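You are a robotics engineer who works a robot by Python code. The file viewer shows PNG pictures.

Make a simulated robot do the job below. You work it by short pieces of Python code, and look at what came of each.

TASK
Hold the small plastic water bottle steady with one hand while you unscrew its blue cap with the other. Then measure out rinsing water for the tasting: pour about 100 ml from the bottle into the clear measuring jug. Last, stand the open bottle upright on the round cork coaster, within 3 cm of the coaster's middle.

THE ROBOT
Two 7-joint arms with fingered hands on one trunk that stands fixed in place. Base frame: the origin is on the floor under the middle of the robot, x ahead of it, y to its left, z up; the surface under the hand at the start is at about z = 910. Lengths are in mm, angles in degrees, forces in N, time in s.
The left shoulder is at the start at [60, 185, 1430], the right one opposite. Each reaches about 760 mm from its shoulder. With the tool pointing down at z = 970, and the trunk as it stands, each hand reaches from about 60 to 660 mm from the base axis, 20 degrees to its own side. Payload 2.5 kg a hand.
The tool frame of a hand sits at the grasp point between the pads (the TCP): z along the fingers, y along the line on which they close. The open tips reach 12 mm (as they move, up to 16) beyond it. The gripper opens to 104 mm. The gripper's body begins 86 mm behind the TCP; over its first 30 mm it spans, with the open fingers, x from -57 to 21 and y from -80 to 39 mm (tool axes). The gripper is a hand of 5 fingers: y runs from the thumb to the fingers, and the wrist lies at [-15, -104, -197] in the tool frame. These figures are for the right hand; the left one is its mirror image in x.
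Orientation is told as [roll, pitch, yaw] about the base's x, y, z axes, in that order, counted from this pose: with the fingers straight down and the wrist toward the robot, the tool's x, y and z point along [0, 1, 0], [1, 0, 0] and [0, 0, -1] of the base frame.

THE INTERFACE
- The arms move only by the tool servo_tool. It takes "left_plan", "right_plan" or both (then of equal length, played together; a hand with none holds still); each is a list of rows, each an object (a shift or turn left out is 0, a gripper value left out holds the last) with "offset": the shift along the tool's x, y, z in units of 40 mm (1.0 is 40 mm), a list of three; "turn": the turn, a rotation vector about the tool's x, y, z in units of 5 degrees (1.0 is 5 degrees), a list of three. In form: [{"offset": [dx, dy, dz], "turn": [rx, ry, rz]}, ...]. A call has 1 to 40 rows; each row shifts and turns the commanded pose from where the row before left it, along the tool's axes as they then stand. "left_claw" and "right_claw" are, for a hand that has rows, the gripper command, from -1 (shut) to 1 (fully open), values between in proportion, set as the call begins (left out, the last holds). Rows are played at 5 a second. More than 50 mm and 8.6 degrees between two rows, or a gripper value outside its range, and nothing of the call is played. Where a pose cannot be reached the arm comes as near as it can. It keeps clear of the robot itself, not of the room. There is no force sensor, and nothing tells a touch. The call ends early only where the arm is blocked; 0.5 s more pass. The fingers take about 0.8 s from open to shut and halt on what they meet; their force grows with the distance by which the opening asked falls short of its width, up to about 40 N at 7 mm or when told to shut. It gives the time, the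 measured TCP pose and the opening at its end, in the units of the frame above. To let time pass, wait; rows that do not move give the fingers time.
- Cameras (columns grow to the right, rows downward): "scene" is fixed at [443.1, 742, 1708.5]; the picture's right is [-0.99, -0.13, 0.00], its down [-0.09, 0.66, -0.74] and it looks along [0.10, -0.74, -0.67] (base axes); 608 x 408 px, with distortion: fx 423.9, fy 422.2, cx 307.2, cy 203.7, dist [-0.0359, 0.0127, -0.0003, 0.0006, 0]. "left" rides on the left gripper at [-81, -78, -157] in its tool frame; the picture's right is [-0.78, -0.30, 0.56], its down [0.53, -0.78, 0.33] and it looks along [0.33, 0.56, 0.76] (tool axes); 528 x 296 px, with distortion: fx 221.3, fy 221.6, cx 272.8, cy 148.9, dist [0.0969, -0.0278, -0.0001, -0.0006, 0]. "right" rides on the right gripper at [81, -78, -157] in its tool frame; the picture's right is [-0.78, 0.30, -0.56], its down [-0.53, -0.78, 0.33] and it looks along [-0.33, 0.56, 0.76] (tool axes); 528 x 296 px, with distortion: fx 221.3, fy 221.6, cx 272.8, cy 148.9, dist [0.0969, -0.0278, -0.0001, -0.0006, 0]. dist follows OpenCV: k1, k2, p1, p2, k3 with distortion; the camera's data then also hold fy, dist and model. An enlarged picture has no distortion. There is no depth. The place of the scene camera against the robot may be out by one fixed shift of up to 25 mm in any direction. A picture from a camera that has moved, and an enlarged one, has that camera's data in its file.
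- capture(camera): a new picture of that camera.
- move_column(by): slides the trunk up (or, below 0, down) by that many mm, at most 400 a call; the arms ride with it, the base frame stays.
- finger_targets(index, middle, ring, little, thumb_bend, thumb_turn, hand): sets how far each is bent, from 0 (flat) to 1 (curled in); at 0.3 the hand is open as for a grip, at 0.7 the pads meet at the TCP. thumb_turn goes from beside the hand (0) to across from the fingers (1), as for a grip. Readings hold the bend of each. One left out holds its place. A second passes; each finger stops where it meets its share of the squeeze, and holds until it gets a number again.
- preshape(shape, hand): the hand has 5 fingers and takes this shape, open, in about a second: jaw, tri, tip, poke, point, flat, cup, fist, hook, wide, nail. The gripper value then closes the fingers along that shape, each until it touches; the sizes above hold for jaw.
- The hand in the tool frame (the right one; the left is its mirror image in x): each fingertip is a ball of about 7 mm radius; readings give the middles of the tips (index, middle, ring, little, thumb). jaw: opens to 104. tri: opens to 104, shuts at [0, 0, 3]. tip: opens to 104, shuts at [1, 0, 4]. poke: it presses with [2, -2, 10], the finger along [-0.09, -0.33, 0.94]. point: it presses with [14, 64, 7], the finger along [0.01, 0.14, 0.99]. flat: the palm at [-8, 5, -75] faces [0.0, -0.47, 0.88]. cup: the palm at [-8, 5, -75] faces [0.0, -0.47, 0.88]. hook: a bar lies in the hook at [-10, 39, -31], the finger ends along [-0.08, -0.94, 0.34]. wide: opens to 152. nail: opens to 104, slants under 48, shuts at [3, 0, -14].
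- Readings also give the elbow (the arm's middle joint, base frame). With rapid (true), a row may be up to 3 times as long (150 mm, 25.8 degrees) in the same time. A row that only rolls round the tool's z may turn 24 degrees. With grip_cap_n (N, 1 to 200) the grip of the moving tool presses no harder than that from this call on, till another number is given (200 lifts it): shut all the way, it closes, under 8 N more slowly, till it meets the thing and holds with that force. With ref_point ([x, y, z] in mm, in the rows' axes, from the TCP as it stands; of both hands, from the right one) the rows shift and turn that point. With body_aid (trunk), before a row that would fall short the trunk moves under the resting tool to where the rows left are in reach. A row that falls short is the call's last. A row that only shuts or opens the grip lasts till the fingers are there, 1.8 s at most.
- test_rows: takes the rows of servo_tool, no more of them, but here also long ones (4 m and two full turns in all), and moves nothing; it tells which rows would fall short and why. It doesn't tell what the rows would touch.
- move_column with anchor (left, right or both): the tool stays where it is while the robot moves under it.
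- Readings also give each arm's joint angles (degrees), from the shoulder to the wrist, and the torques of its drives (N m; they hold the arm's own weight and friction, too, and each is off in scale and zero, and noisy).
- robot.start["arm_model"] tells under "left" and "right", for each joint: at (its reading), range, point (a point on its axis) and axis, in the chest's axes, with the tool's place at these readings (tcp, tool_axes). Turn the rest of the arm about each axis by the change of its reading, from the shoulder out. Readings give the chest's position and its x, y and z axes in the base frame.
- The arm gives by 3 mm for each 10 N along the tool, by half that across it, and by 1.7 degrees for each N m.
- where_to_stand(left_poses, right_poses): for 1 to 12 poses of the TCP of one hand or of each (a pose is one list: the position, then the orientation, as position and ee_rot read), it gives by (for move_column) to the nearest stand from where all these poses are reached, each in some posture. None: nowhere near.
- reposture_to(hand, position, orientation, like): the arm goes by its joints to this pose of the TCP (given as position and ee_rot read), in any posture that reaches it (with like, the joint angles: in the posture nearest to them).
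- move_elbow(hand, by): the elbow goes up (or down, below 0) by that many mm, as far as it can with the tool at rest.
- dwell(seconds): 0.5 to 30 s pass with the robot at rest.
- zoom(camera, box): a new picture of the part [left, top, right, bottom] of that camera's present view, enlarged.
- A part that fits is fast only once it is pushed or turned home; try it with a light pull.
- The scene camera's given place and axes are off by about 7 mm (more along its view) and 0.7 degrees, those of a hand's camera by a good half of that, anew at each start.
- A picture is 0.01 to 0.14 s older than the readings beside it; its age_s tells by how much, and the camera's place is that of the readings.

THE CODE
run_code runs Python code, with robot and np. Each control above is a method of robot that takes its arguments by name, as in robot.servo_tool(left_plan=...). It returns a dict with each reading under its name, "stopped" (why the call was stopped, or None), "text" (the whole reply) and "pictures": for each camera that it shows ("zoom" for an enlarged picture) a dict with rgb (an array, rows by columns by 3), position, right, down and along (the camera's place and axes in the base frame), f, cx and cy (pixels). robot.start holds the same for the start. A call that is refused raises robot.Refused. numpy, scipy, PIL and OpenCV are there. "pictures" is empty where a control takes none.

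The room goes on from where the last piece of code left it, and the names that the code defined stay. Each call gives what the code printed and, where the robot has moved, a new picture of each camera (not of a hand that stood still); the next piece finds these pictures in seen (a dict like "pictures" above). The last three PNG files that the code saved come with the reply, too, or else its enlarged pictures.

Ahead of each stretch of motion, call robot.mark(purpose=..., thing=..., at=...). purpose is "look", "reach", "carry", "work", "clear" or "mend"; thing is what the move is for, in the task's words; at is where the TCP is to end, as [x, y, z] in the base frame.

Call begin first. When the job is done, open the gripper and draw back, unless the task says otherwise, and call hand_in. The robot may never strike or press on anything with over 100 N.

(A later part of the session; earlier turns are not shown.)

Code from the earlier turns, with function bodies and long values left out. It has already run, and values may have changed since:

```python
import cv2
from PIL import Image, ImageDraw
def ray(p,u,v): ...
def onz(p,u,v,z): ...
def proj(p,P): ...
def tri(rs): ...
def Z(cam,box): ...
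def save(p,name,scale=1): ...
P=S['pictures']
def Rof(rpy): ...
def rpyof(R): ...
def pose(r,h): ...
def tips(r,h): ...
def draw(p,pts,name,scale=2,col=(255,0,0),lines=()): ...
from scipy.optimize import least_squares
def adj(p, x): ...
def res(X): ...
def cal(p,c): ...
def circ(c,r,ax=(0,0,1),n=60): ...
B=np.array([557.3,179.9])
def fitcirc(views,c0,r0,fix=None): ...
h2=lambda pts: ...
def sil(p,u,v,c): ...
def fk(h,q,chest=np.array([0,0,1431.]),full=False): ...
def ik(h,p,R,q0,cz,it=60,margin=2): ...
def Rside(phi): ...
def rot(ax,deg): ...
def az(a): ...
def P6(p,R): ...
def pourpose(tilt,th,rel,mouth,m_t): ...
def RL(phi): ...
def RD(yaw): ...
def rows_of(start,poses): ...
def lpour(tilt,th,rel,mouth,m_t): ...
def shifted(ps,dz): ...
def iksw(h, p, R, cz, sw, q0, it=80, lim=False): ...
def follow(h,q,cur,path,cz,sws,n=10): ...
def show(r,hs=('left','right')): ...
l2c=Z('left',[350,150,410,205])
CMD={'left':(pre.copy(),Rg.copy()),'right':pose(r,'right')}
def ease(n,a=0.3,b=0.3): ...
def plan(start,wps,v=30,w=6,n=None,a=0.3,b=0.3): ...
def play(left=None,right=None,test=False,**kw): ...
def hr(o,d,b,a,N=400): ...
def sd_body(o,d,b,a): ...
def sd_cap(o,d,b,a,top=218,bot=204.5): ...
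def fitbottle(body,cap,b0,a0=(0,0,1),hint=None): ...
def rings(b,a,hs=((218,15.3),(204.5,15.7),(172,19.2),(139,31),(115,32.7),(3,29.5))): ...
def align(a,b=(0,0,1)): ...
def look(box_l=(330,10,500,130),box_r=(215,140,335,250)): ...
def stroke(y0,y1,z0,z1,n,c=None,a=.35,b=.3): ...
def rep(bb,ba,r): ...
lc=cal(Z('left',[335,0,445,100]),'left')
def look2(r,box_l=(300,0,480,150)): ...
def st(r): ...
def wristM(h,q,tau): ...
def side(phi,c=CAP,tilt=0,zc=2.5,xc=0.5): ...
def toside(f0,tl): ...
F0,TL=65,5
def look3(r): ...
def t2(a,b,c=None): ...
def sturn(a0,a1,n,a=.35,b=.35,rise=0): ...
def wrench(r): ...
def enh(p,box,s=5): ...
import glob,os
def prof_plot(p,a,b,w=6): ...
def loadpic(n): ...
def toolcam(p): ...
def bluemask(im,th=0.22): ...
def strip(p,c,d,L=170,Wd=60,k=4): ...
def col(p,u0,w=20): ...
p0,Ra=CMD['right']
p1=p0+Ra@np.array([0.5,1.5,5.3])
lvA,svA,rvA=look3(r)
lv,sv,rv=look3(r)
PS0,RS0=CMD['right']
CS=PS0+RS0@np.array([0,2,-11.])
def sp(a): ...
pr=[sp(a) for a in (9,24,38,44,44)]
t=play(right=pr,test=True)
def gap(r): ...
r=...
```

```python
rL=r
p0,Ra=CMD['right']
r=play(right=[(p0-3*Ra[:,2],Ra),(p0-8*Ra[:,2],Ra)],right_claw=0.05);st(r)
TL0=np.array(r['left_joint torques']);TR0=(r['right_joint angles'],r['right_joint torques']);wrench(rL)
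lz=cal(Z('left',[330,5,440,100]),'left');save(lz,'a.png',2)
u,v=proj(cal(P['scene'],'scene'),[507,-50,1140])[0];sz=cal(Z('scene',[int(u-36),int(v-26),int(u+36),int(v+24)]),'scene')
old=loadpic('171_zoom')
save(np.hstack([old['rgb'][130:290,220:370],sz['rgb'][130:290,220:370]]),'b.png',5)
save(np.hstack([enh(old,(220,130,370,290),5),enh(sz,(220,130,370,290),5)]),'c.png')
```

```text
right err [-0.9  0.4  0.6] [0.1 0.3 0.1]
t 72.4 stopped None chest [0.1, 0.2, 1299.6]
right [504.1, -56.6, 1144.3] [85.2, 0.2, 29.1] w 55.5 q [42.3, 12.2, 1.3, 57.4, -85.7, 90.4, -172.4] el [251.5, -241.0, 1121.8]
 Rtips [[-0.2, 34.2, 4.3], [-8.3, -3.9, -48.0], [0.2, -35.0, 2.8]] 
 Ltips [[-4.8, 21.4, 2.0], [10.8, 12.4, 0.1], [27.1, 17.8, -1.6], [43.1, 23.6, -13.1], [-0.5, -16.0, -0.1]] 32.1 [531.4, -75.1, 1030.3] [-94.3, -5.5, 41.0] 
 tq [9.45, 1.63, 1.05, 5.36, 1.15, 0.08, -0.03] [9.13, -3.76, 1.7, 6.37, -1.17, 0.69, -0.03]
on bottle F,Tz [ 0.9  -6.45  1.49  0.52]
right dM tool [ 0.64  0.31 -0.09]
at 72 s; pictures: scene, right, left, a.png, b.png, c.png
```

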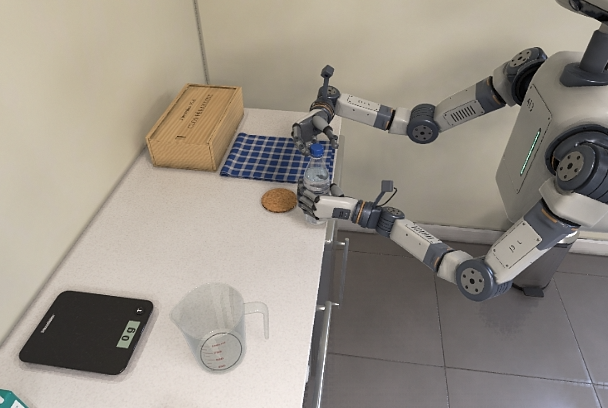

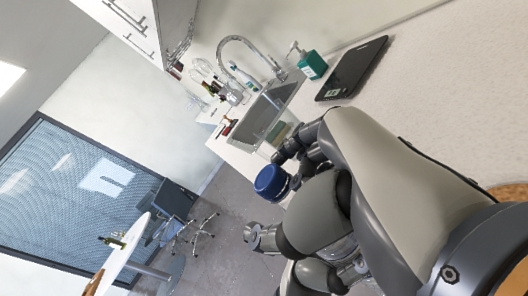

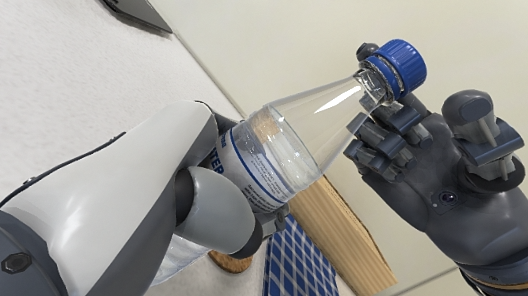

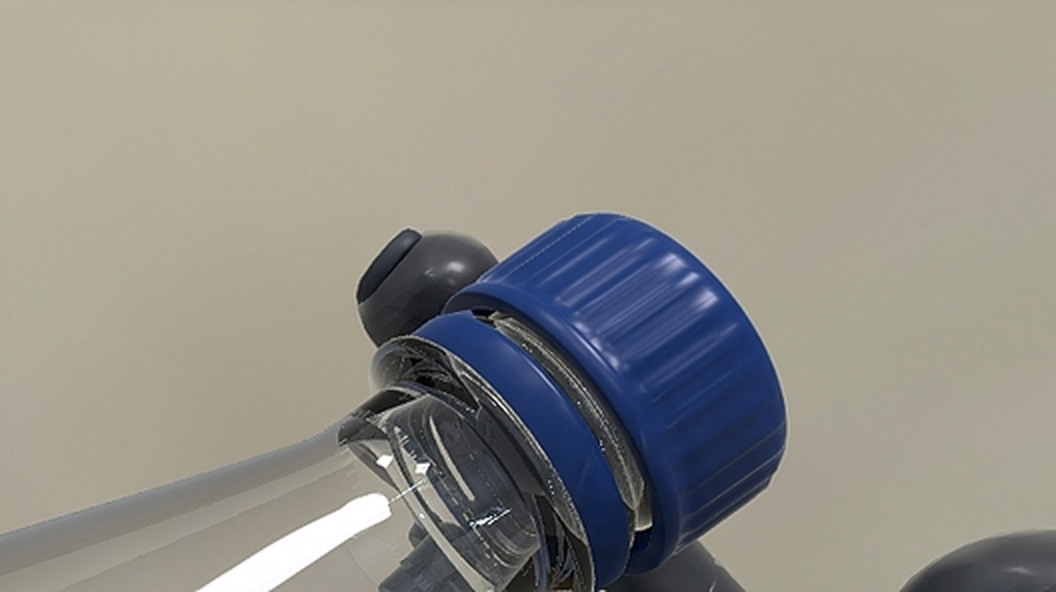

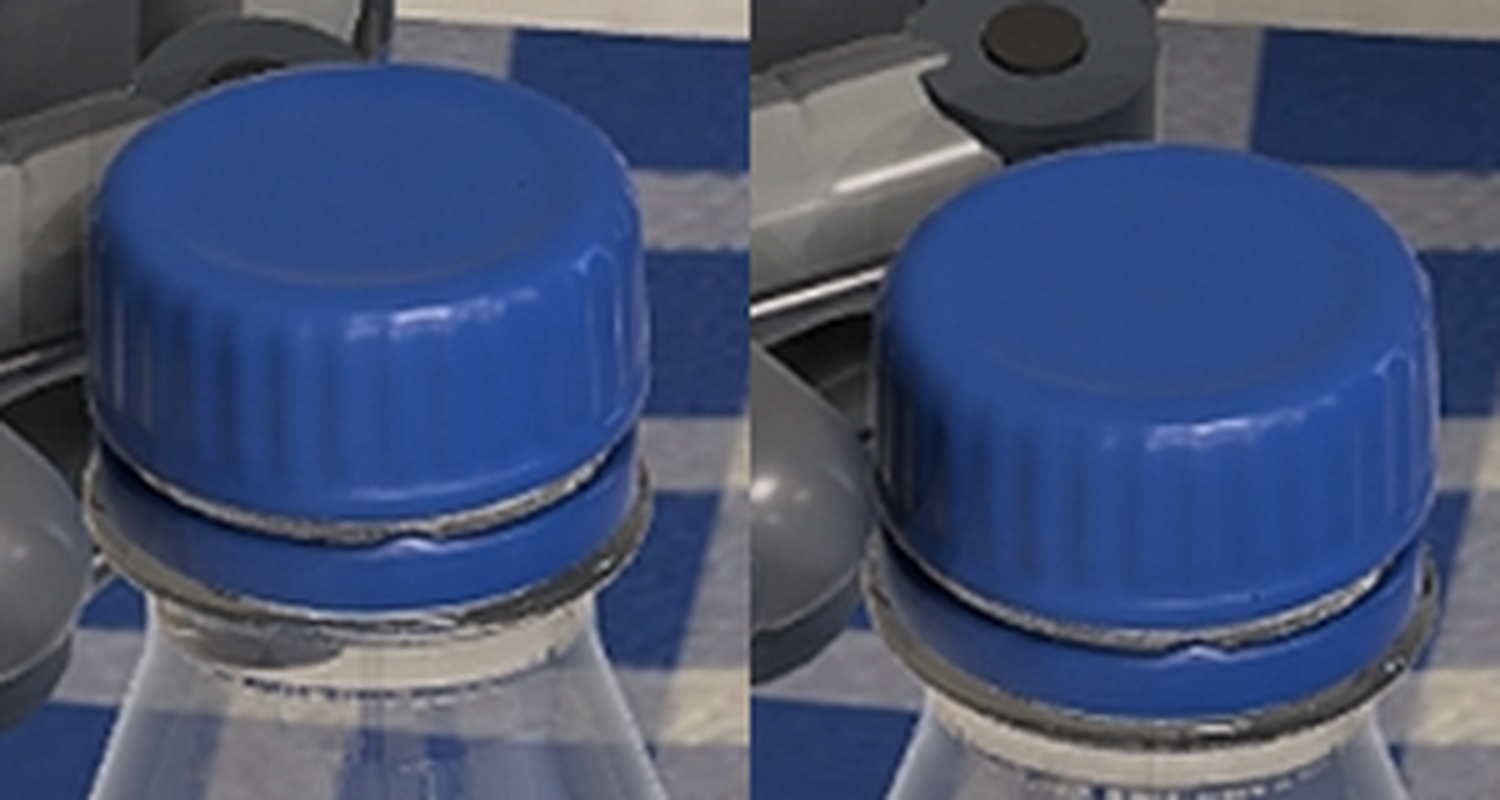

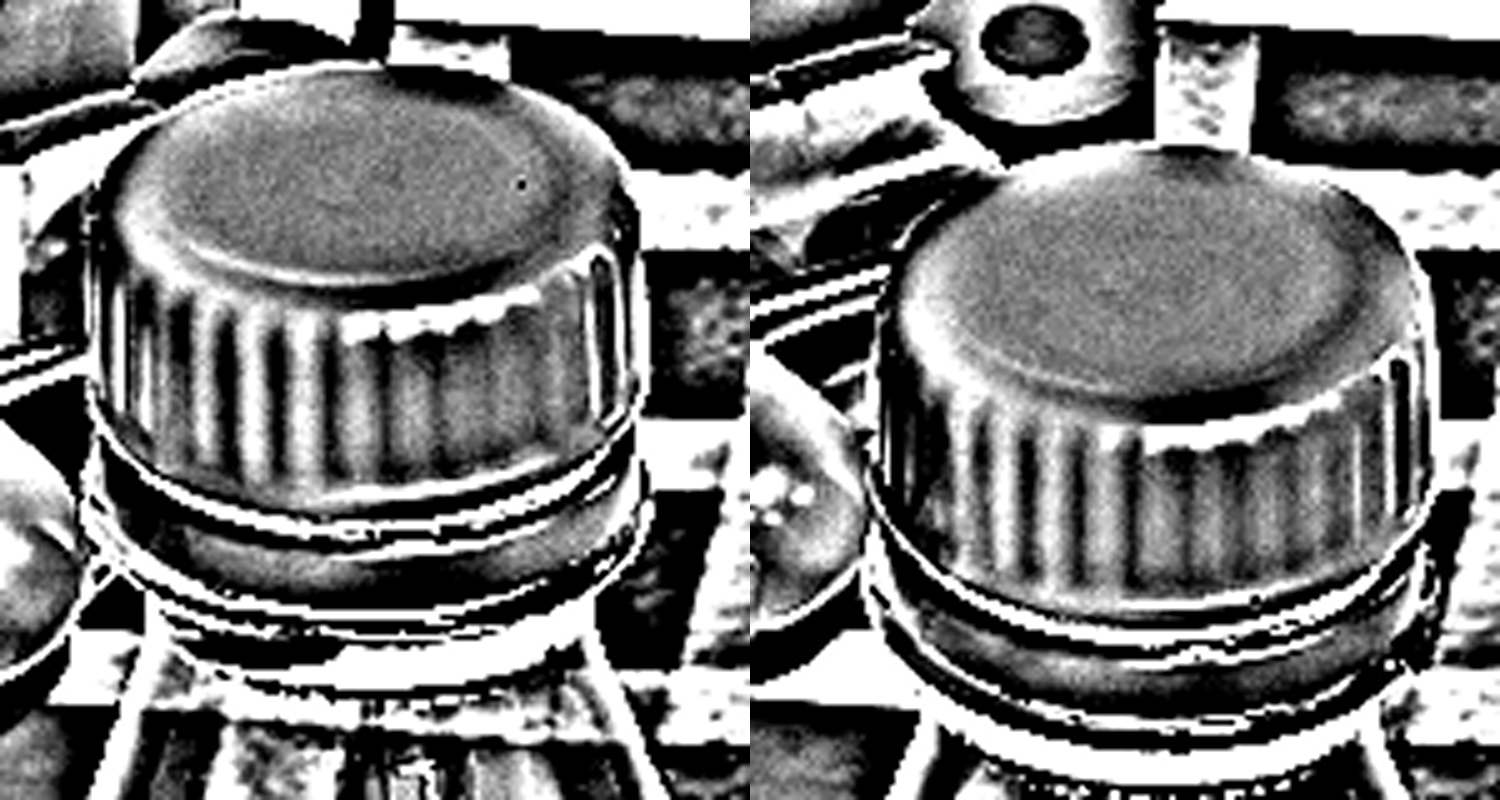

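```python
def cappts(p,N=40):
    im=p['rgb'].astype(np.float32);bl=(im[...,2]-im[...,0])/(im.sum(2)+1)
    m=(bl>0.1).astype(np.uint8);m=cv2.morphologyEx(m,cv2.MORPH_CLOSE,np.ones((3,3)))
    n,lab,stt,_=cv2.connectedComponentsWithStats(cv2.erode(m,np.ones((3,3))));k=1+np.argmax(stt[1:,4]);mm=cv2.dilate((lab==k).astype(np.uint8),np.ones((3,3)))
    c=max(cv2.findContours(mm,cv2.RETR_EXTERNAL,cv2.CHAIN_APPROX_NONE)[0],key=len)[:,0]
    bg=cv2.erode(((im.mean(2)>130)&(bl<0)).astype(np.uint8),np.ones((7,7)));bg=cv2.dilate(bg,np.ones((13,13)))
    c=c[bg[c[:,1],c[:,0]]>0];return c[::max(1,len(c)//N)].astype(float)
def sdc(o,d,top,a,Rr=15.5,fil=2.2):
    h,rr=hr(o,d,top-218*a,a,1500);x=rr-(Rr-fil);y=h-(218-fil)
    return np.min(np.maximum(np.hypot(np.maximum(x,0),np.maximum(y,0))+np.minimum(np.maximum(x,y),0)-fil,203.5-h))
def capfit(p,top0,a0):
    pts=cappts(p);rs=[ray(p,*q) for q in pts];a0=np.array(a0,float);e1=np.cross(a0,[1,0,0]);e1/=np.linalg.norm(e1);e2=np.cross(a0,e1)
    def un(x): a=a0+x[3]/100*e1+x[4]/100*e2;return x[:3],a/np.linalg.norm(a)
    s=least_squares(lambda x:[sdc(o,d,*un(x))/0.15 for o,d in rs]+[x[3]/1.5,x[4]/1.5],[*top0,0,0],loss='soft_l1');return (*un(s.x),pts,np.std(s.fun[:-2])*.15)
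outs=[]
for nm,p,t0_,a0 in [('t6',cal(l2c,'left'),[*B,1128],[0,0,1]),('t24',lc,[481,-27,1152],[-.05,0,1]),('t62',cal(loadpic('170_zoom'),'left'),[514,-58,1151],[.055,-.075,1]),('now',lz,[508,-48,1151],[0,0,1])]:
    top,a,pts,sd=capfit(p,t0_,a0);print(nm,top.round(1),a.round(3),round(sd,2),len(pts))
    draw(p,[],'tmp.png',2,lines=[circ(top-h*a,r_,a) for h,r_ in((13.8,15.5),(20.3,16.4))])
    u,v=proj(p,top-12*a)[0]*2;im=np.pad(np.array(Image.open('tmp.png')),((300,300),(300,300),(0,0)));outs.append(im[int(v)+40:int(v)+560,int(u)+30:int(u)+570])
save(np.vstack([np.hstack(outs[:2]),np.hstack(outs[2:])]),'a.png',1.2);os.remove('tmp.png')
```

```text
t6 [ 559.7  180.6 1128.1] [ 0.02  -0.005  1.   ] 0.09 43
t24 [ 481.8  -26.8 1152.2] [-0.047 -0.022  0.999] 0.11 45
t62 [ 516.5  -57.7 1152.3] [ 0.089 -0.082  0.993] 0.08 44
now [ 510.7  -47.5 1153. ] [ 0.062 -0.026  0.998] 0.07 41
at 72 s; pictures: a.png
```

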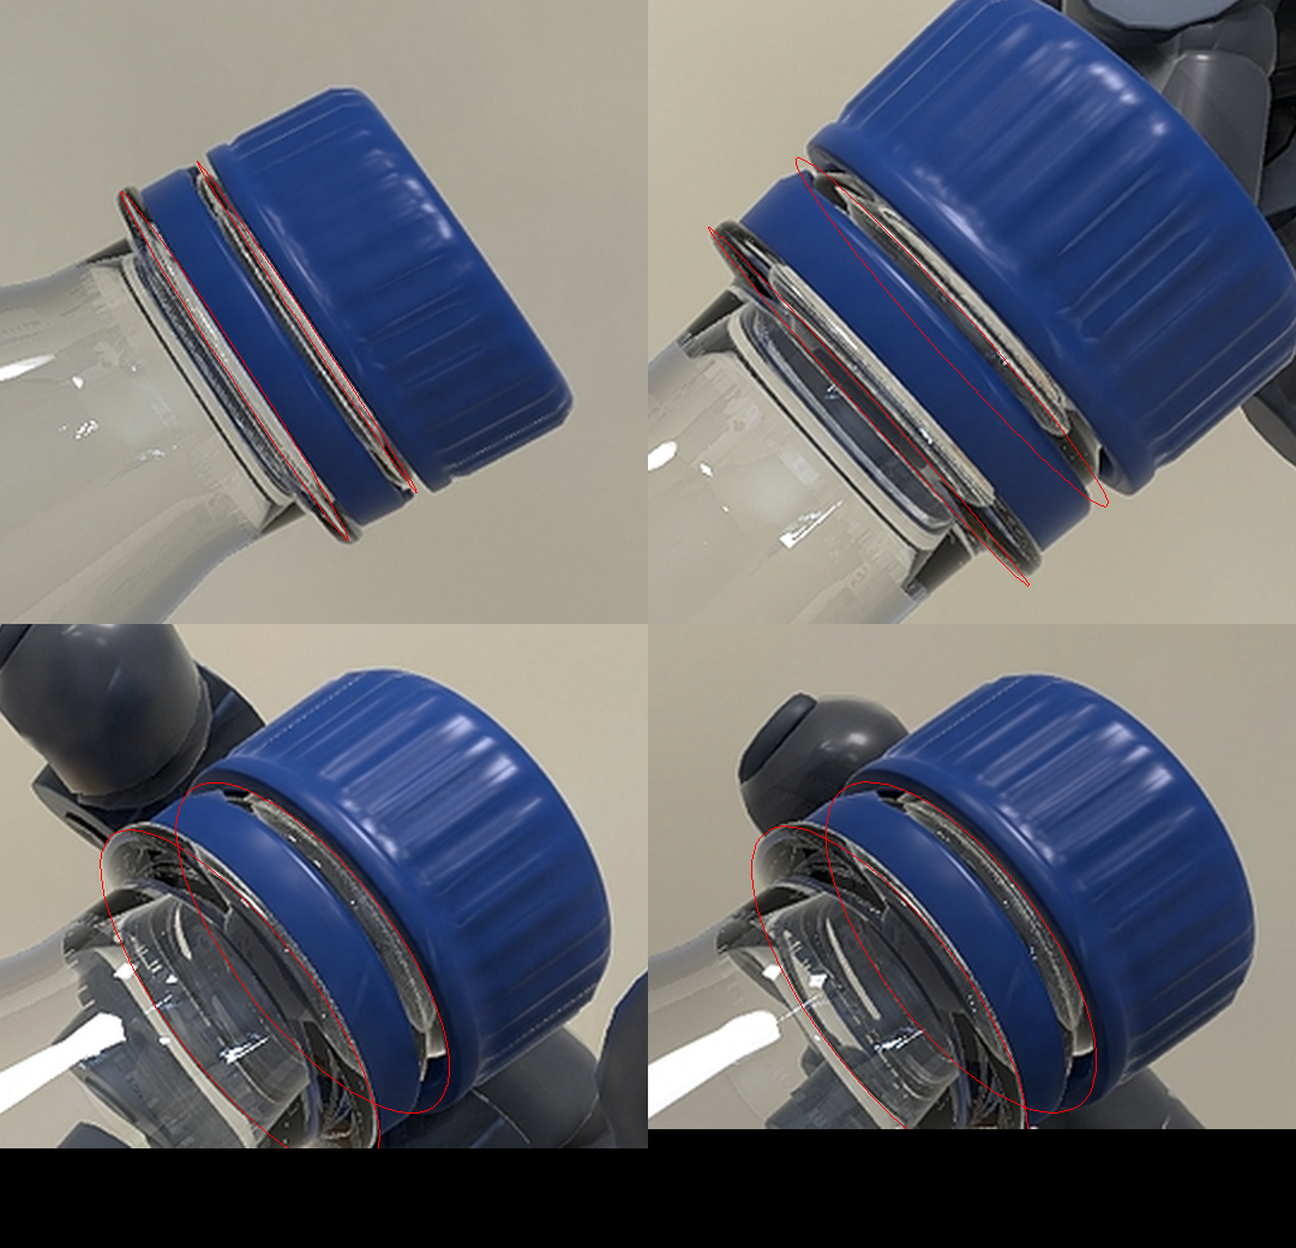

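```python
pR,RR=pose(r,'right');rz=cal(Z('right',[230,140,320,230]),'right')
def bluetop(p):
    return None
save(rz,'a.png',2);save(sz,'b.png',2)
k=onz(sz,*((220+ (1157-750)/5),(130+280/5)),1151);print(k.round(1))
```

```text
[ 509.8  -50.4 1151. ]
at 72 s; pictures: a.png, b.png
```

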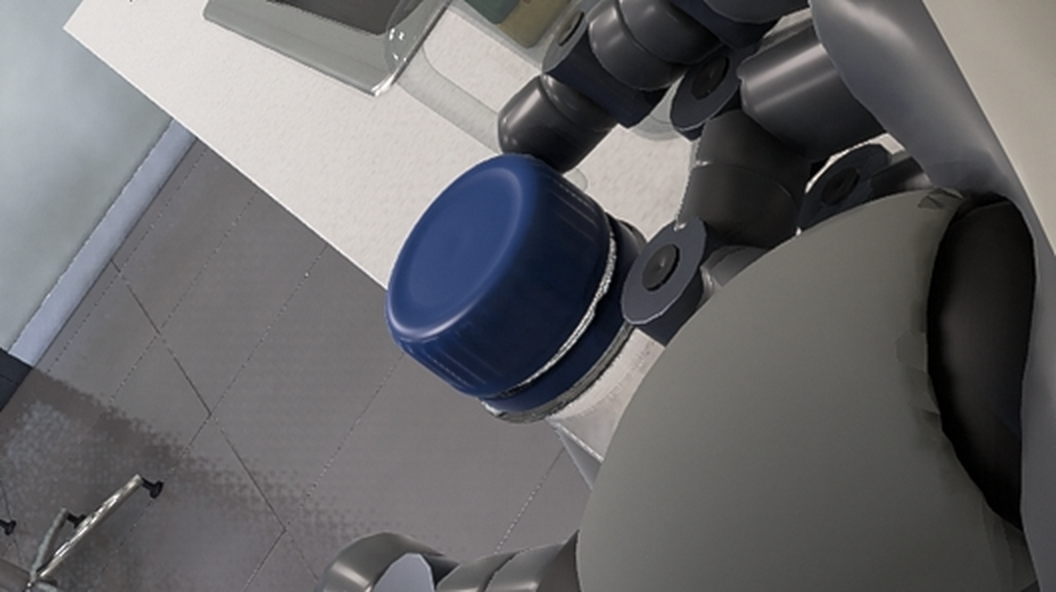

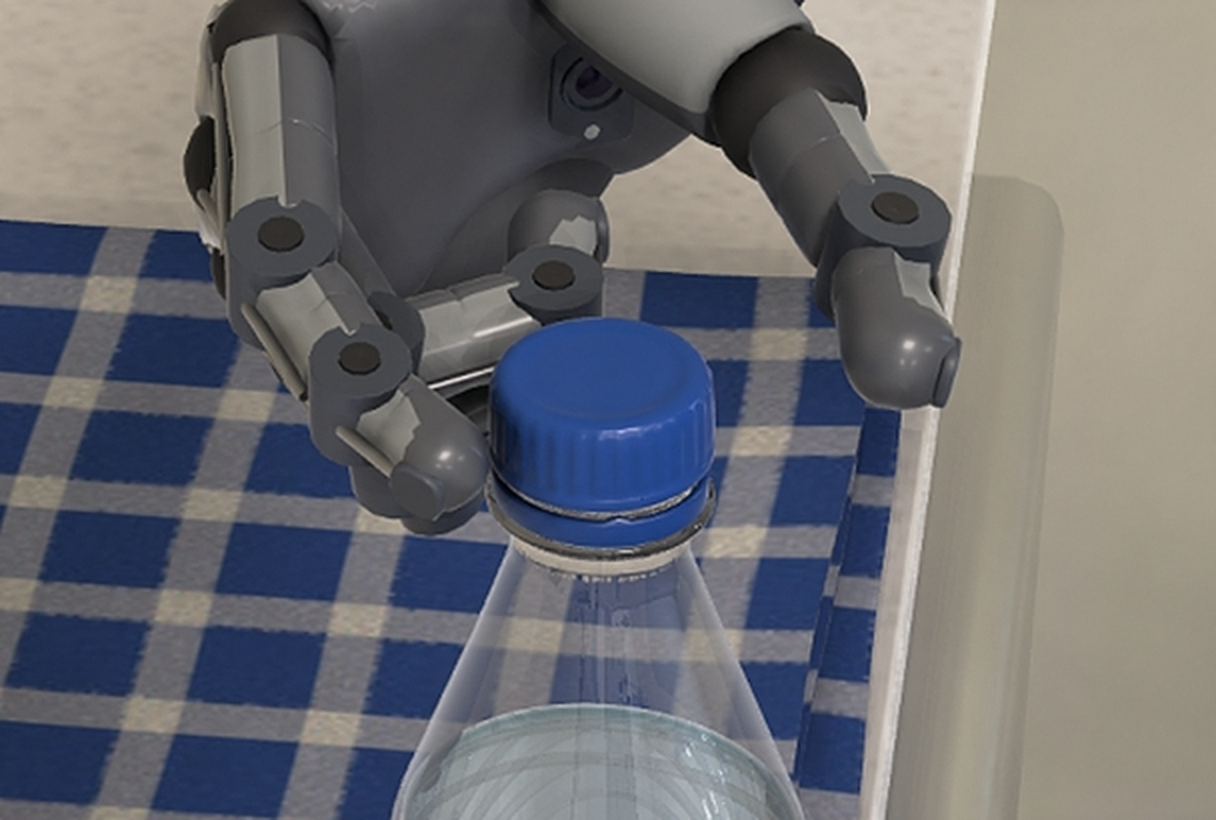

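```python
k,e=tri([ray(sz,*h2([(602,371)])[0]),ray(rz,*h2([(467,250)])[0])]);print(k.round(1),e,(RR.T@(k-pR)).round(1))
C1=np.array([509.6,-49.8,1151.])
pr=[side(119+(88-119)*s,C1+[0,0,-7.2],TL,zc=3.0,xc=0.8) for s in ease(7,.4,.4)]
pr=[(p+(CMD['right'][0]-side(119,C1+[0,0,-7.2],TL,zc=3.0,xc=0.8)[0])*max(0,1-(i+1)/3),R) for i,(p,R) in enumerate(pr)]
robot.mark(purpose='reach',thing='blue cap',at=pr[-1][0].round().tolist())
r=play(right=pr);st(r)
lv,sv,rv=look3(r)
```

```text
[ 510.2  -51.4 1150.7] [0.1, 0.1] [6.5 7.9 1. ]
right err [ 0.  -0.   0.8] [-0.  -0.1  0.2]
t 75.1 stopped None chest [0.1, 0.2, 1299.5]
right [509.5, -52.9, 1144.1] [85.0, -0.1, -1.8] w 55.0 q [16.5, 13.8, 0.4, 98.4, -99.3, 55.7, -149.5] el [154.7, -249.5, 1053.2]
 Rtips [[-0.2, 34.2, 4.3], [-8.3, -3.9, -48.0], [0.2, -35.0, 2.8]] 
 Ltips [[-6.0, 20.7, 2.2], [10.8, 12.4, 0.1], [26.9, 15.8, -2.4], [42.2, 24.2, -13.5], [-0.5, -16.0, -0.1]] 31.8 [531.5, -75.3, 1029.9] [-94.2, -5.6, 41.0] 
 tq [7.16, 1.2, 1.47, 5.48, 0.83, -0.43, -0.04] [8.82, -3.29, 1.58, 6.43, -1.16, 0.73, -0.04]
at 75 s; pictures: scene, right, a.png, b.png, c.png
```

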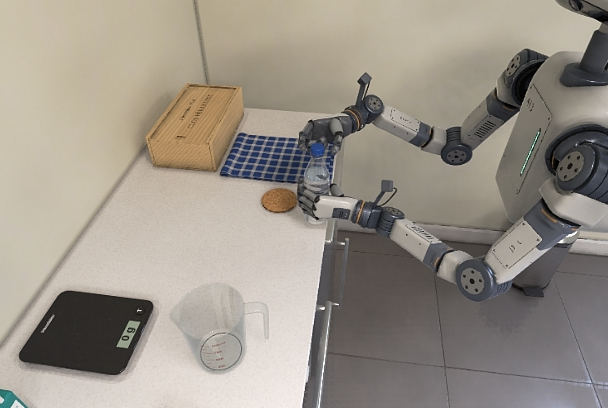

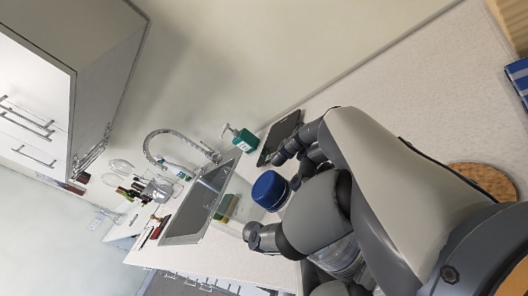

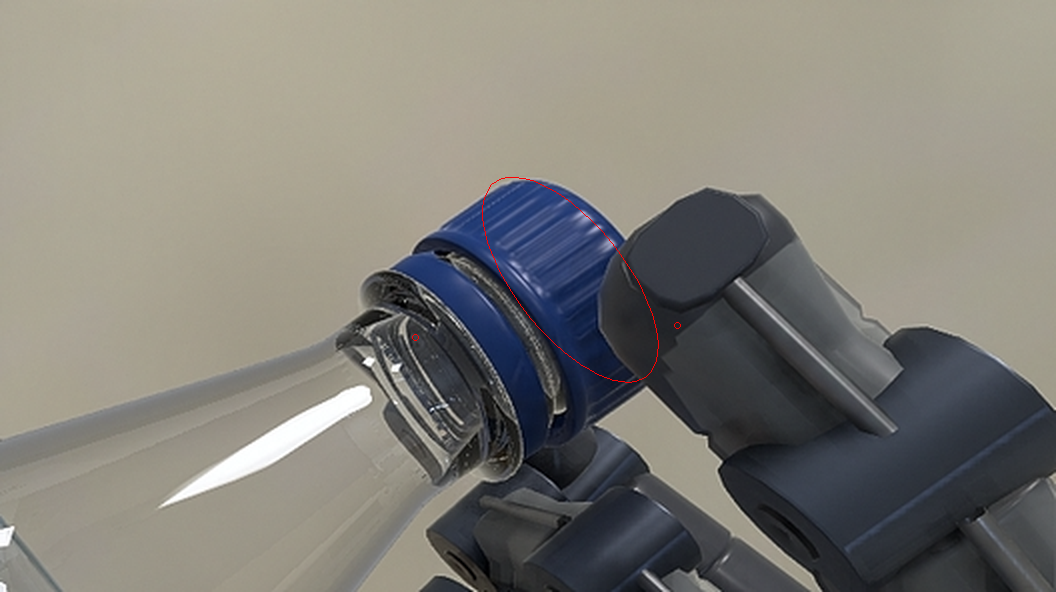

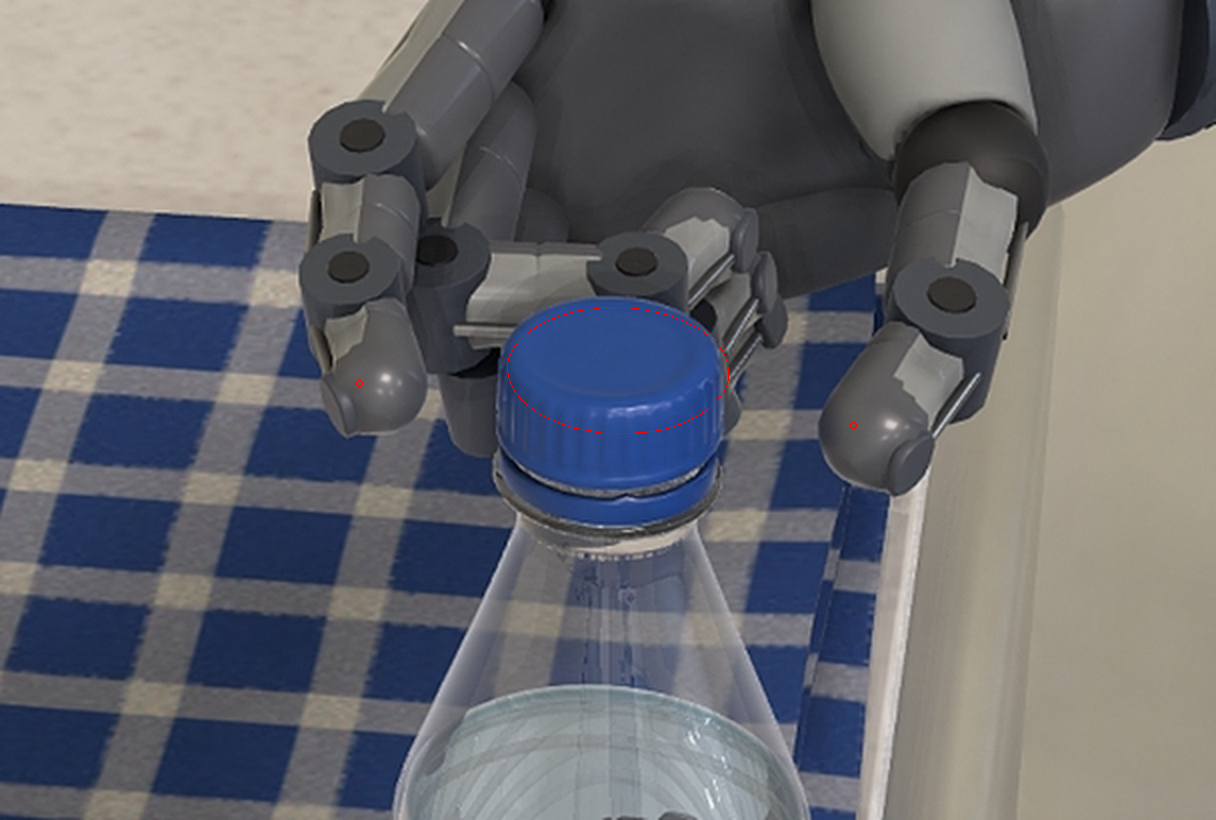

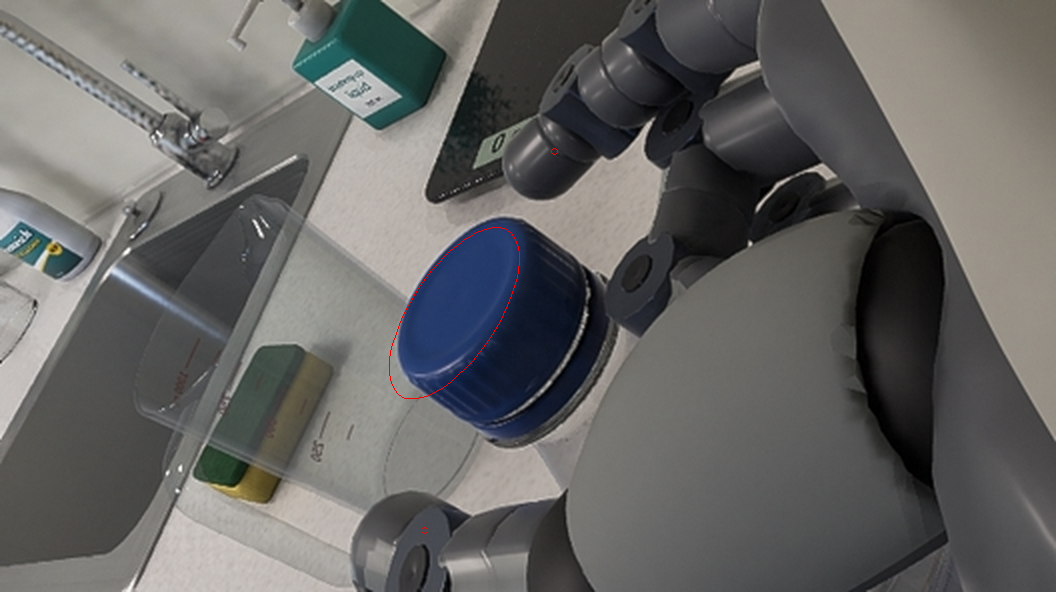

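```python
pR,RR=pose(r,'right')
i_,t_,c_=t2((374,385),(544,162)),t2((875,431),(407,547)),t2((611,357),(461,300));print(i_,t_,c_,sep='\n')
mid=(i_[1]+t_[1])/2;cm=c_[1]+[-7,0,0.6];d=cm-mid;print('cap - pinch centre',d.round(1))
p0,Ra=CMD['right'];p1=p0+Ra@np.array([d[0],d[1]-1.5,d[2]+1.0])
robot.mark(purpose='work',thing='blue cap',at=p1.round().tolist())
TL0=np.array(r['left_joint torques']);TR0=(r['right_joint angles'],r['right_joint torques'])
def ribs(): 
    u,v=proj(cal(P['scene'],'scene'),[509,-50,1142])[0];return cal(Z('scene',[int(u-36),int(v-26),int(u+36),int(v+24)]),'scene')
shots=[ribs()]
r=play(right=[(p1,Ra)]*6,right_claw=-1,grip_cap_n=200);st(r);wrench(r);shots.append(ribs())
CS=p1+Ra@np.array([0,1,2.7]);RS0=Ra.copy();PS0=p1.copy()
if r['right_fingertips'][0][1]-r['right_fingertips'][4][1]>35:
  for a in (0,5):
    r=play(right=sturn(a,a+5,2,.3,.3));st(r);wrench(r);shots.append(ribs())
save(np.vstack([np.hstack([s_['rgb'][135:285,235:385] for s_ in shots]),np.hstack([np.dstack([enh(s_,(235,135,385,285),1)]*3) for s_ in shots])]),'a.png',2.6)
```

```text
(array([ 541.6,  -48.5, 1144.3]), array([ 0.6, 32. ,  5.3]), [0.1, 0.1])
(array([ 471.7,  -47.2, 1144.7]), array([  1. , -37.9,   4.4]), [0.2, 0.2])
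(array([ 508.7,  -49.7, 1151.5]), array([ 7.6, -0.9,  2.5]), [0.1, 0.1])
cap - pinch centre [-0.2  2.  -1.7]
right err [ 0.2  0.2 -0. ] [ 0.2 -0.1  0.2]
t 77.8 stopped None chest [0.2, 0.2, 1299.5]
right [510.2, -53.4, 1143.1] [85.2, -0.1, -1.8] w 27.9 q [16.6, 13.8, 0.4, 98.1, -99.1, 55.8, -149.8] el [154.7, -249.5, 1053.2]
 Rtips [[0.4, 24.0, 2.5], [-8.0, -3.6, -57.4], [1.8, -13.6, 0.6]] 
 Ltips [[-5.7, 21.5, 1.6], [10.8, 12.4, 0.1], [27.9, 20.1, -0.4], [43.1, 24.5, -12.3], [-0.5, -16.0, -0.1]] 31.6 [533.1, -77.1, 1029.4] [-93.7, -5.5, 40.9] 
 tq [7.62, 2.39, 2.06, 5.4, 0.63, -0.92, 0.04] [8.38, -2.75, 1.84, 6.56, -1.13, 1.04, 0.13]
on bottle F,Tz [ 1.73 -1.7   0.32 -0.  ]
right dM tool [-0.58  0.04  0.07]
right err [-0.1  2.5  0.1] [ 0.2  0.2 -0.2]
t 78.6 stopped None chest [0.2, 0.1, 1299.5]
right [510.2, -51.2, 1143.2] [85.2, 0.2, 2.8] w 28.2 q [20.0, 14.7, 0.0, 92.9, -94.2, 59.9, -153.6] el [167.1, -255.4, 1058.8]
 Rtips [[-0.2, 23.9, 1.5], [-8.3, -1.7, -58.9], [-0.2, -15.5, 2.6]] 
 Ltips [[-5.7, 21.5, 1.6], [10.8, 12.4, 0.1], [27.9, 20.1, -0.4], [43.1, 24.5, -12.3], [-0.5, -16.0, -0.1]] 31.6 [533.5, -76.8, 1029.7] [-93.6, -5.5, 41.2] 
 tq [8.08, 2.21, 1.88, 5.74, 0.73, -0.95, 0.05] [7.75, -3.42, 1.61, 6.4, -1.1, 0.86, 0.09]
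on bottle F,Tz [ 1.76 -1.33  0.98  0.07]
right dM tool [-0.64  0.09  0.04]
right err [-0.2  2.7  0.3] [-0.1  0.4 -0.4]
t 79.5 stopped None chest [0.1, 0.1, 1299.5]
right [510.3, -51.1, 1143.4] [85.0, 0.4, 7.6] w 27.5 q [23.7, 15.6, -0.7, 87.5, -90.2, 64.4, -156.8] el [183.6, -256.1, 1067.9]
 Rtips [[0.6, 23.3, 3.5], [-8.3, -1.7, -58.9], [-0.2, -15.5, 2.6]] 
 Ltips [[-5.7, 21.5, 1.6], [10.8, 12.4, 0.1], [27.4, 18.2, -1.2], [43.1, 24.5, -12.3], [-0.2, -15.8, 0.2]] 31.7 [533.3, -76.6, 1029.6] [-93.5, -5.6, 41.4] 
 tq [8.65, 1.62, 2.0, 5.4, 1.06, -0.49, -0.02] [8.01, -3.33, 1.39, 6.16, -1.2, 0.77, 0.14]
on bottle F,Tz [ 2.23 -1.52  0.93  0.22]
right dM tool [-0.14  0.15 -0.09]
at 79 s; pictures: scene, right, a.png
```

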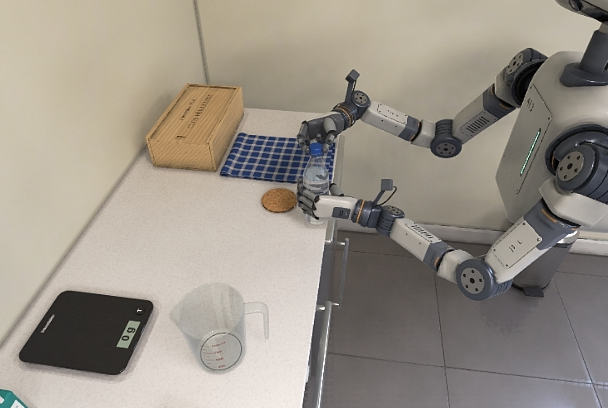

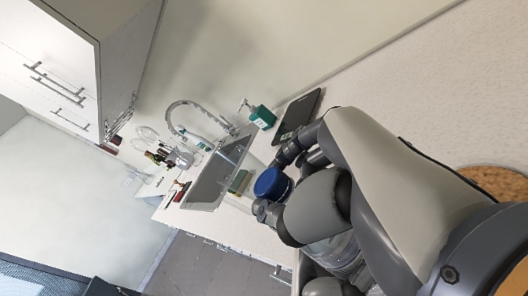

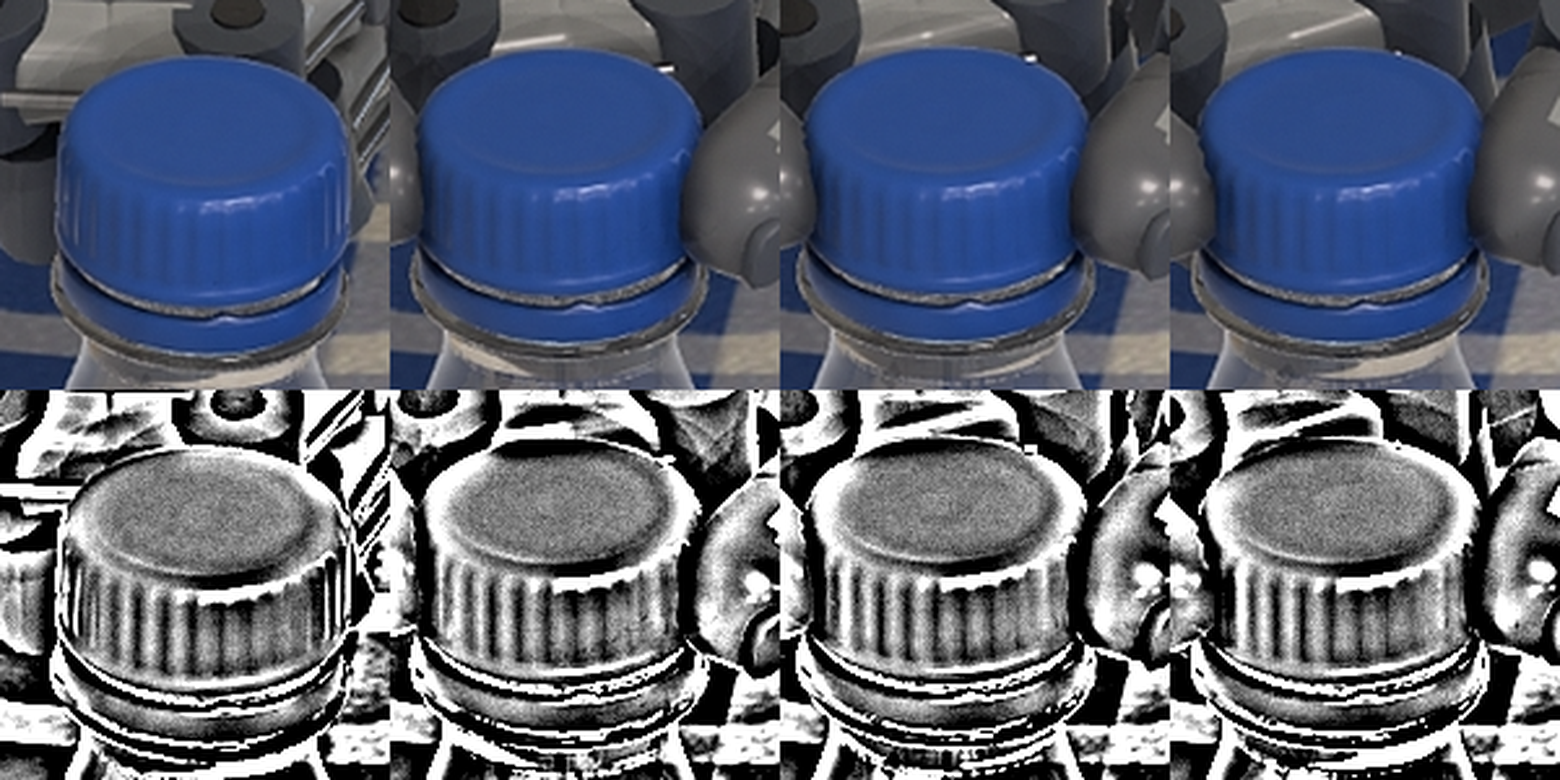

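```python
r=play(right=sturn(10,17,2,.3,.3));st(r);wrench(r);shots.append(ribs());print(r['right_bend'])
sh=shots[-3:]
save(np.vstack([np.hstack([s_['rgb'][120:285,200:400] for s_ in sh]),np.hstack([np.dstack([enh(s_,(200,120,400,285),1)]*3) for s_ in sh])]),'a.png',2.6)
```

```text
right err [ 0.9  0.3 -0.6] [ 0.2  0.1 -0.5]
t 80.1 stopped None chest [0.3, 0.2, 1299.5]
right [511.7, -53.5, 1142.5] [85.2, 0.1, 14.5] w 27.5 q [29.6, 15.9, -1.9, 78.2, -85.1, 71.2, -162.6] el [206.0, -256.9, 1085.0]
 Rtips [[0.6, 23.3, 3.5], [-8.3, -1.7, -58.9], [1.5, -15.5, 1.4]] 
 Ltips [[-5.0, 22.7, 1.9], [10.8, 12.4, 0.1], [27.4, 18.2, -1.2], [43.1, 24.5, -12.3], [-0.6, -15.7, 0.2]] 31.7 [532.9, -75.9, 1029.7] [-93.8, -5.4, 41.5] 
 tq [8.8, 2.65, 1.67, 5.71, 1.17, -0.39, -0.03] [8.04, -3.11, 0.77, 6.55, -1.25, 0.31, -0.05]
on bottle F,Tz [ 1.44 -0.11  1.09  0.4 ]
right dM tool [-0.15  0.16 -0.11]
[0.59, 1.0, 1.0, 1.0, 0.62, 1.0]
at 80 s; pictures: scene, right, a.png
```

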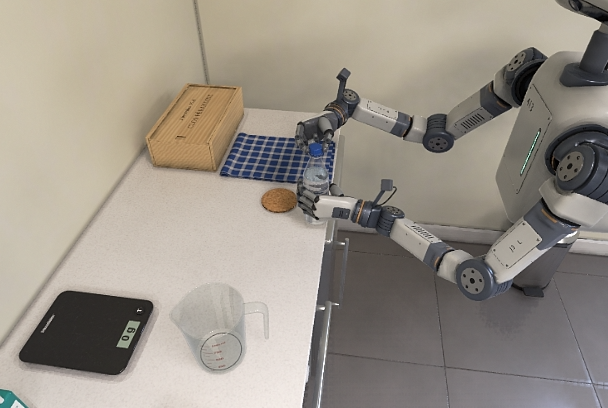

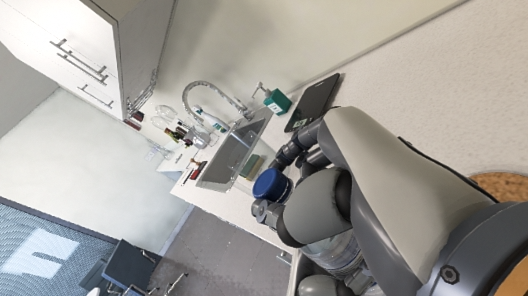

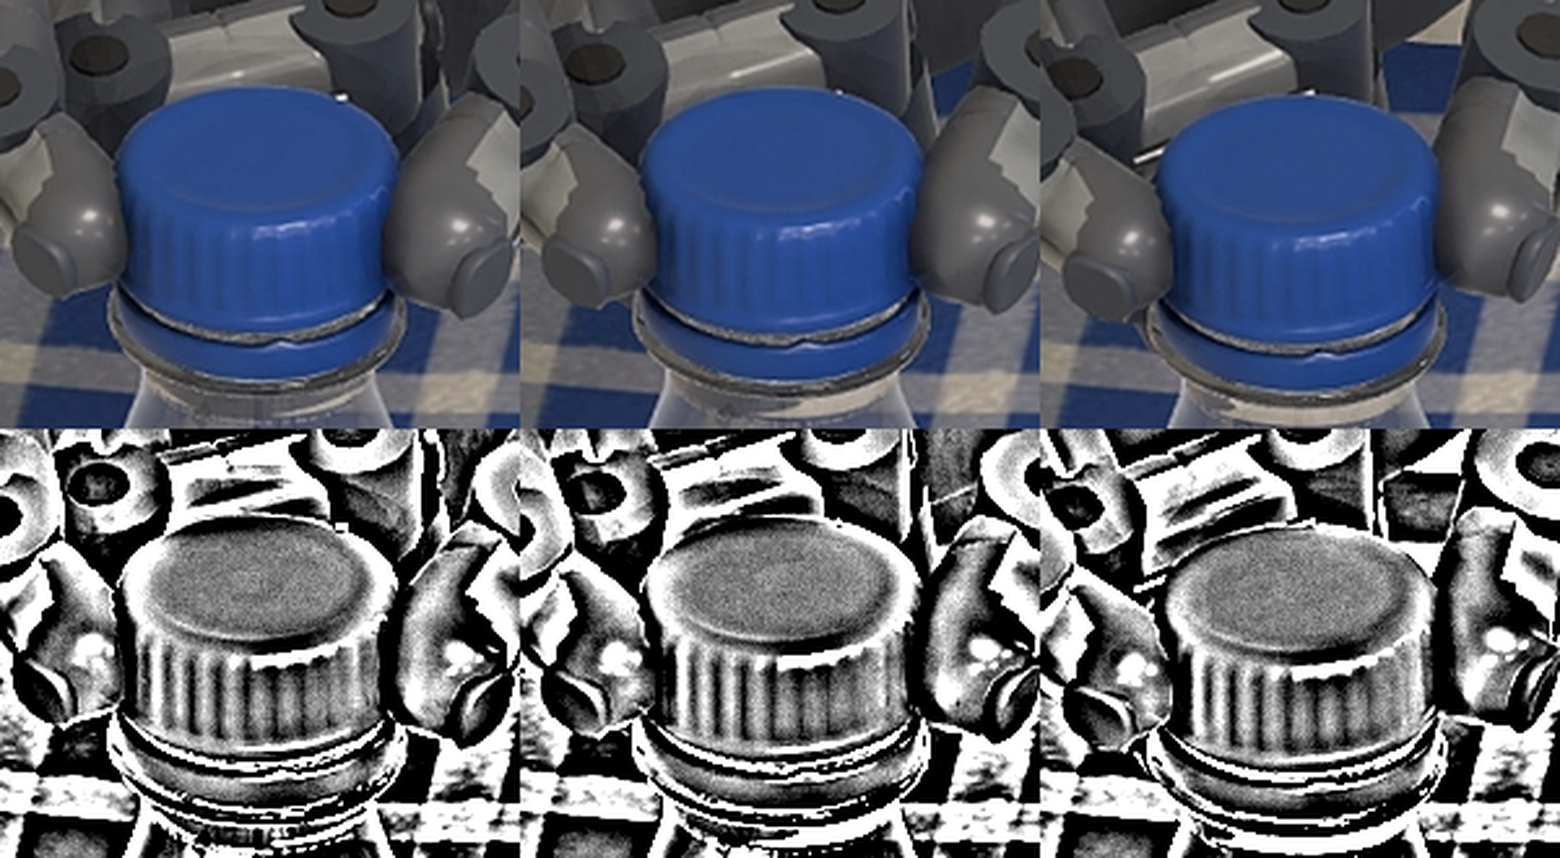

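```python
r=play(right=sturn(17,27,3,.3,.3));st(r);wrench(r);shots.append(ribs());print(r['right_bend'])
sh=shots[-3:]
save(np.vstack([np.hstack([s_['rgb'][120:285,200:400] for s_ in sh]),np.hstack([np.dstack([enh(s_,(200,120,400,285),1)]*3) for s_ in sh])]),'a.png',2.6)
```

```text
right err [0.1 3.  0.1] [ 0.2  0.2 -0.4]
t 81.2 stopped None chest [0.1, 0.2, 1299.5]
right [511.4, -50.8, 1143.2] [85.3, 0.1, 24.6] w 26.8 q [39.3, 15.6, -4.7, 62.6, -80.4, 81.7, -170.3] el [238.9, -254.1, 1113.1]
 Rtips [[0.7, 22.6, 0.6], [-8.3, -1.7, -58.9], [-0.1, -15.7, 2.3]] 
 Ltips [[-5.2, 21.1, 2.1], [10.8, 12.4, 0.1], [27.4, 18.2, -1.2], [43.1, 24.5, -12.3], [-1.5, -16.2, -0.7]] 31.7 [532.6, -75.7, 1029.4] [-93.8, -5.1, 41.3] 
 tq [10.04, 2.0, 1.74, 5.99, 1.31, -0.17, 0.03] [8.49, -2.9, 0.63, 6.61, -1.3, 0.32, -0.02]
on bottle F,Tz [ 1.54 -0.26  0.69  0.45]
right dM tool [-0.1   0.22 -0.08]
[0.6, 1.0, 1.0, 1.0, 0.62, 1.0]
at 81 s; pictures: scene, right, a.png
```

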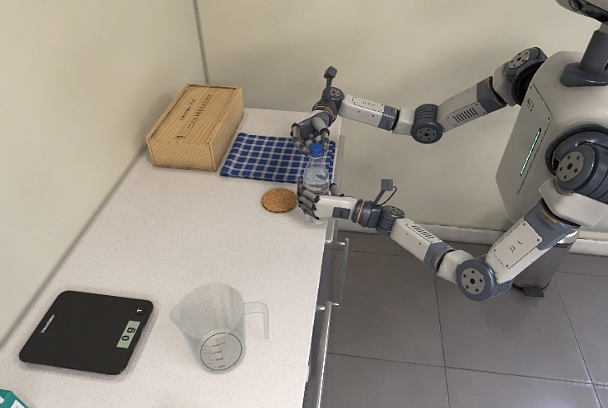

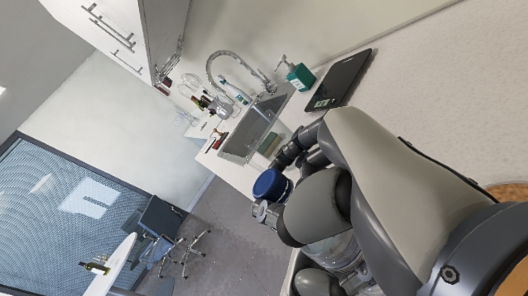

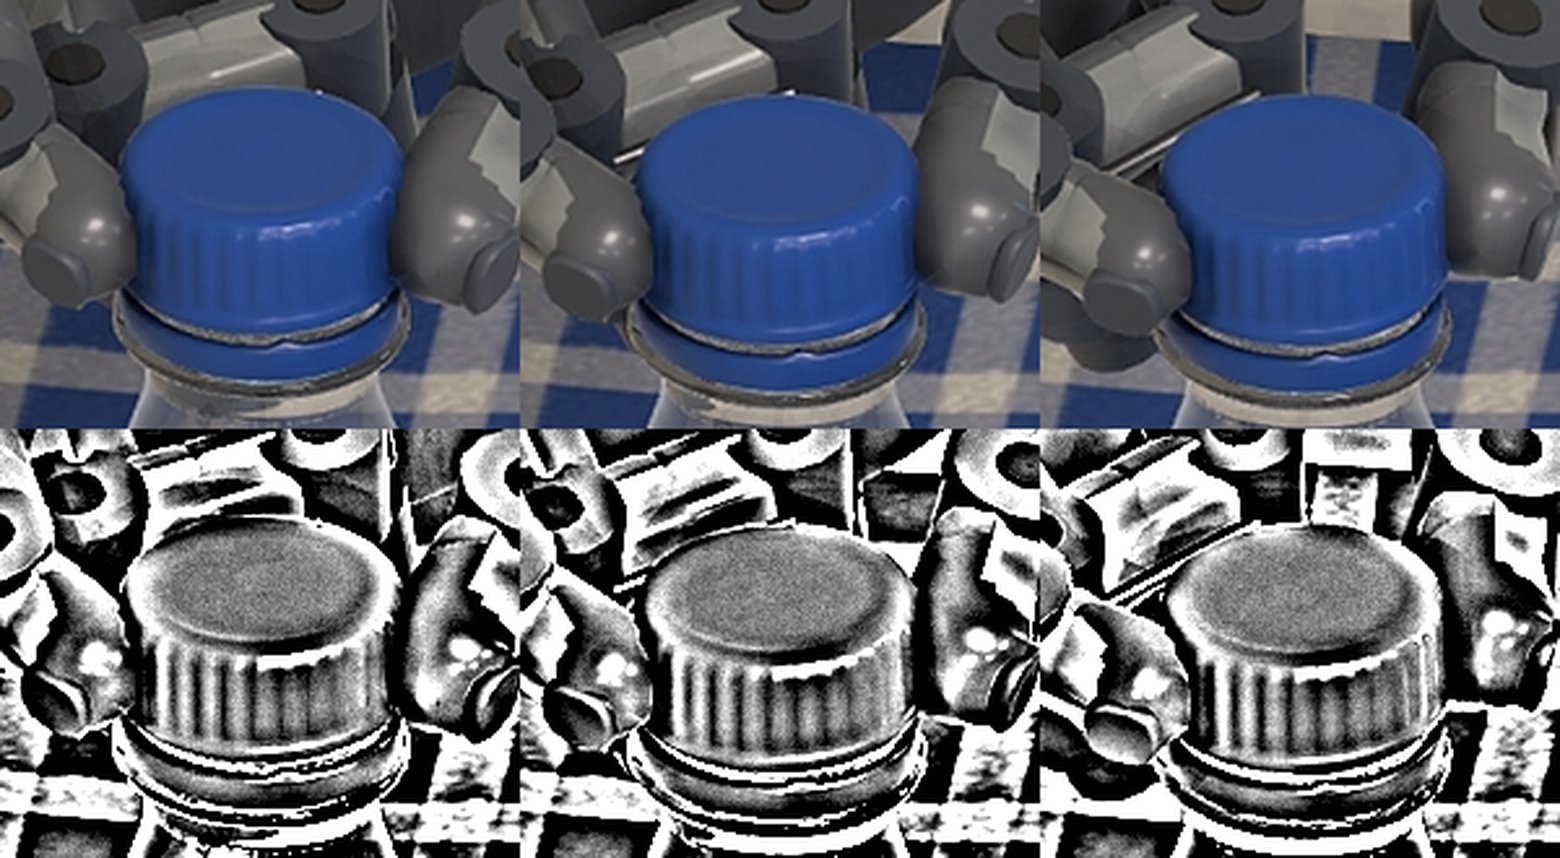

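```python
r=play(right=[CMD['right']]*3,right_claw=-1,grip_cap_n=12);st(r);wrench(r);print(r['right_bend'])
```

```text
right err [0.3 3.  0.3] [ 0.1  0.2 -0.2]
t 82.2 stopped None chest [0.2, 0.2, 1299.5]
right [511.6, -50.8, 1143.4] [85.2, 0.1, 24.8] w 26.8 q [39.6, 15.6, -4.8, 62.2, -80.3, 81.9, -170.5] el [240.1, -257.2, 1110.4]
 Rtips [[0.7, 21.7, 3.9], [-8.9, -1.1, -60.5], [-0.6, -18.6, 3.5]] 
 Ltips [[-5.2, 21.1, 2.1], [10.8, 12.4, 0.1], [27.4, 18.2, -1.2], [43.1, 24.5, -12.3], [0.6, -15.8, -1.1]] 31.7 [532.0, -75.7, 1030.3] [-93.9, -5.3, 40.9] 
 tq [9.24, 1.17, 1.86, 5.16, 1.09, -0.06, -0.05] [9.02, -3.68, 1.65, 6.36, -1.18, 0.84, -0.02]
on bottle F,Tz [-0.05 -0.03 -0.37 -0.08]
right dM tool [-0.03 -0.01 -0.01]
[0.59, 1.0, 1.0, 1.0, 0.61, 1.0]
at 82 s; pictures: scene
```

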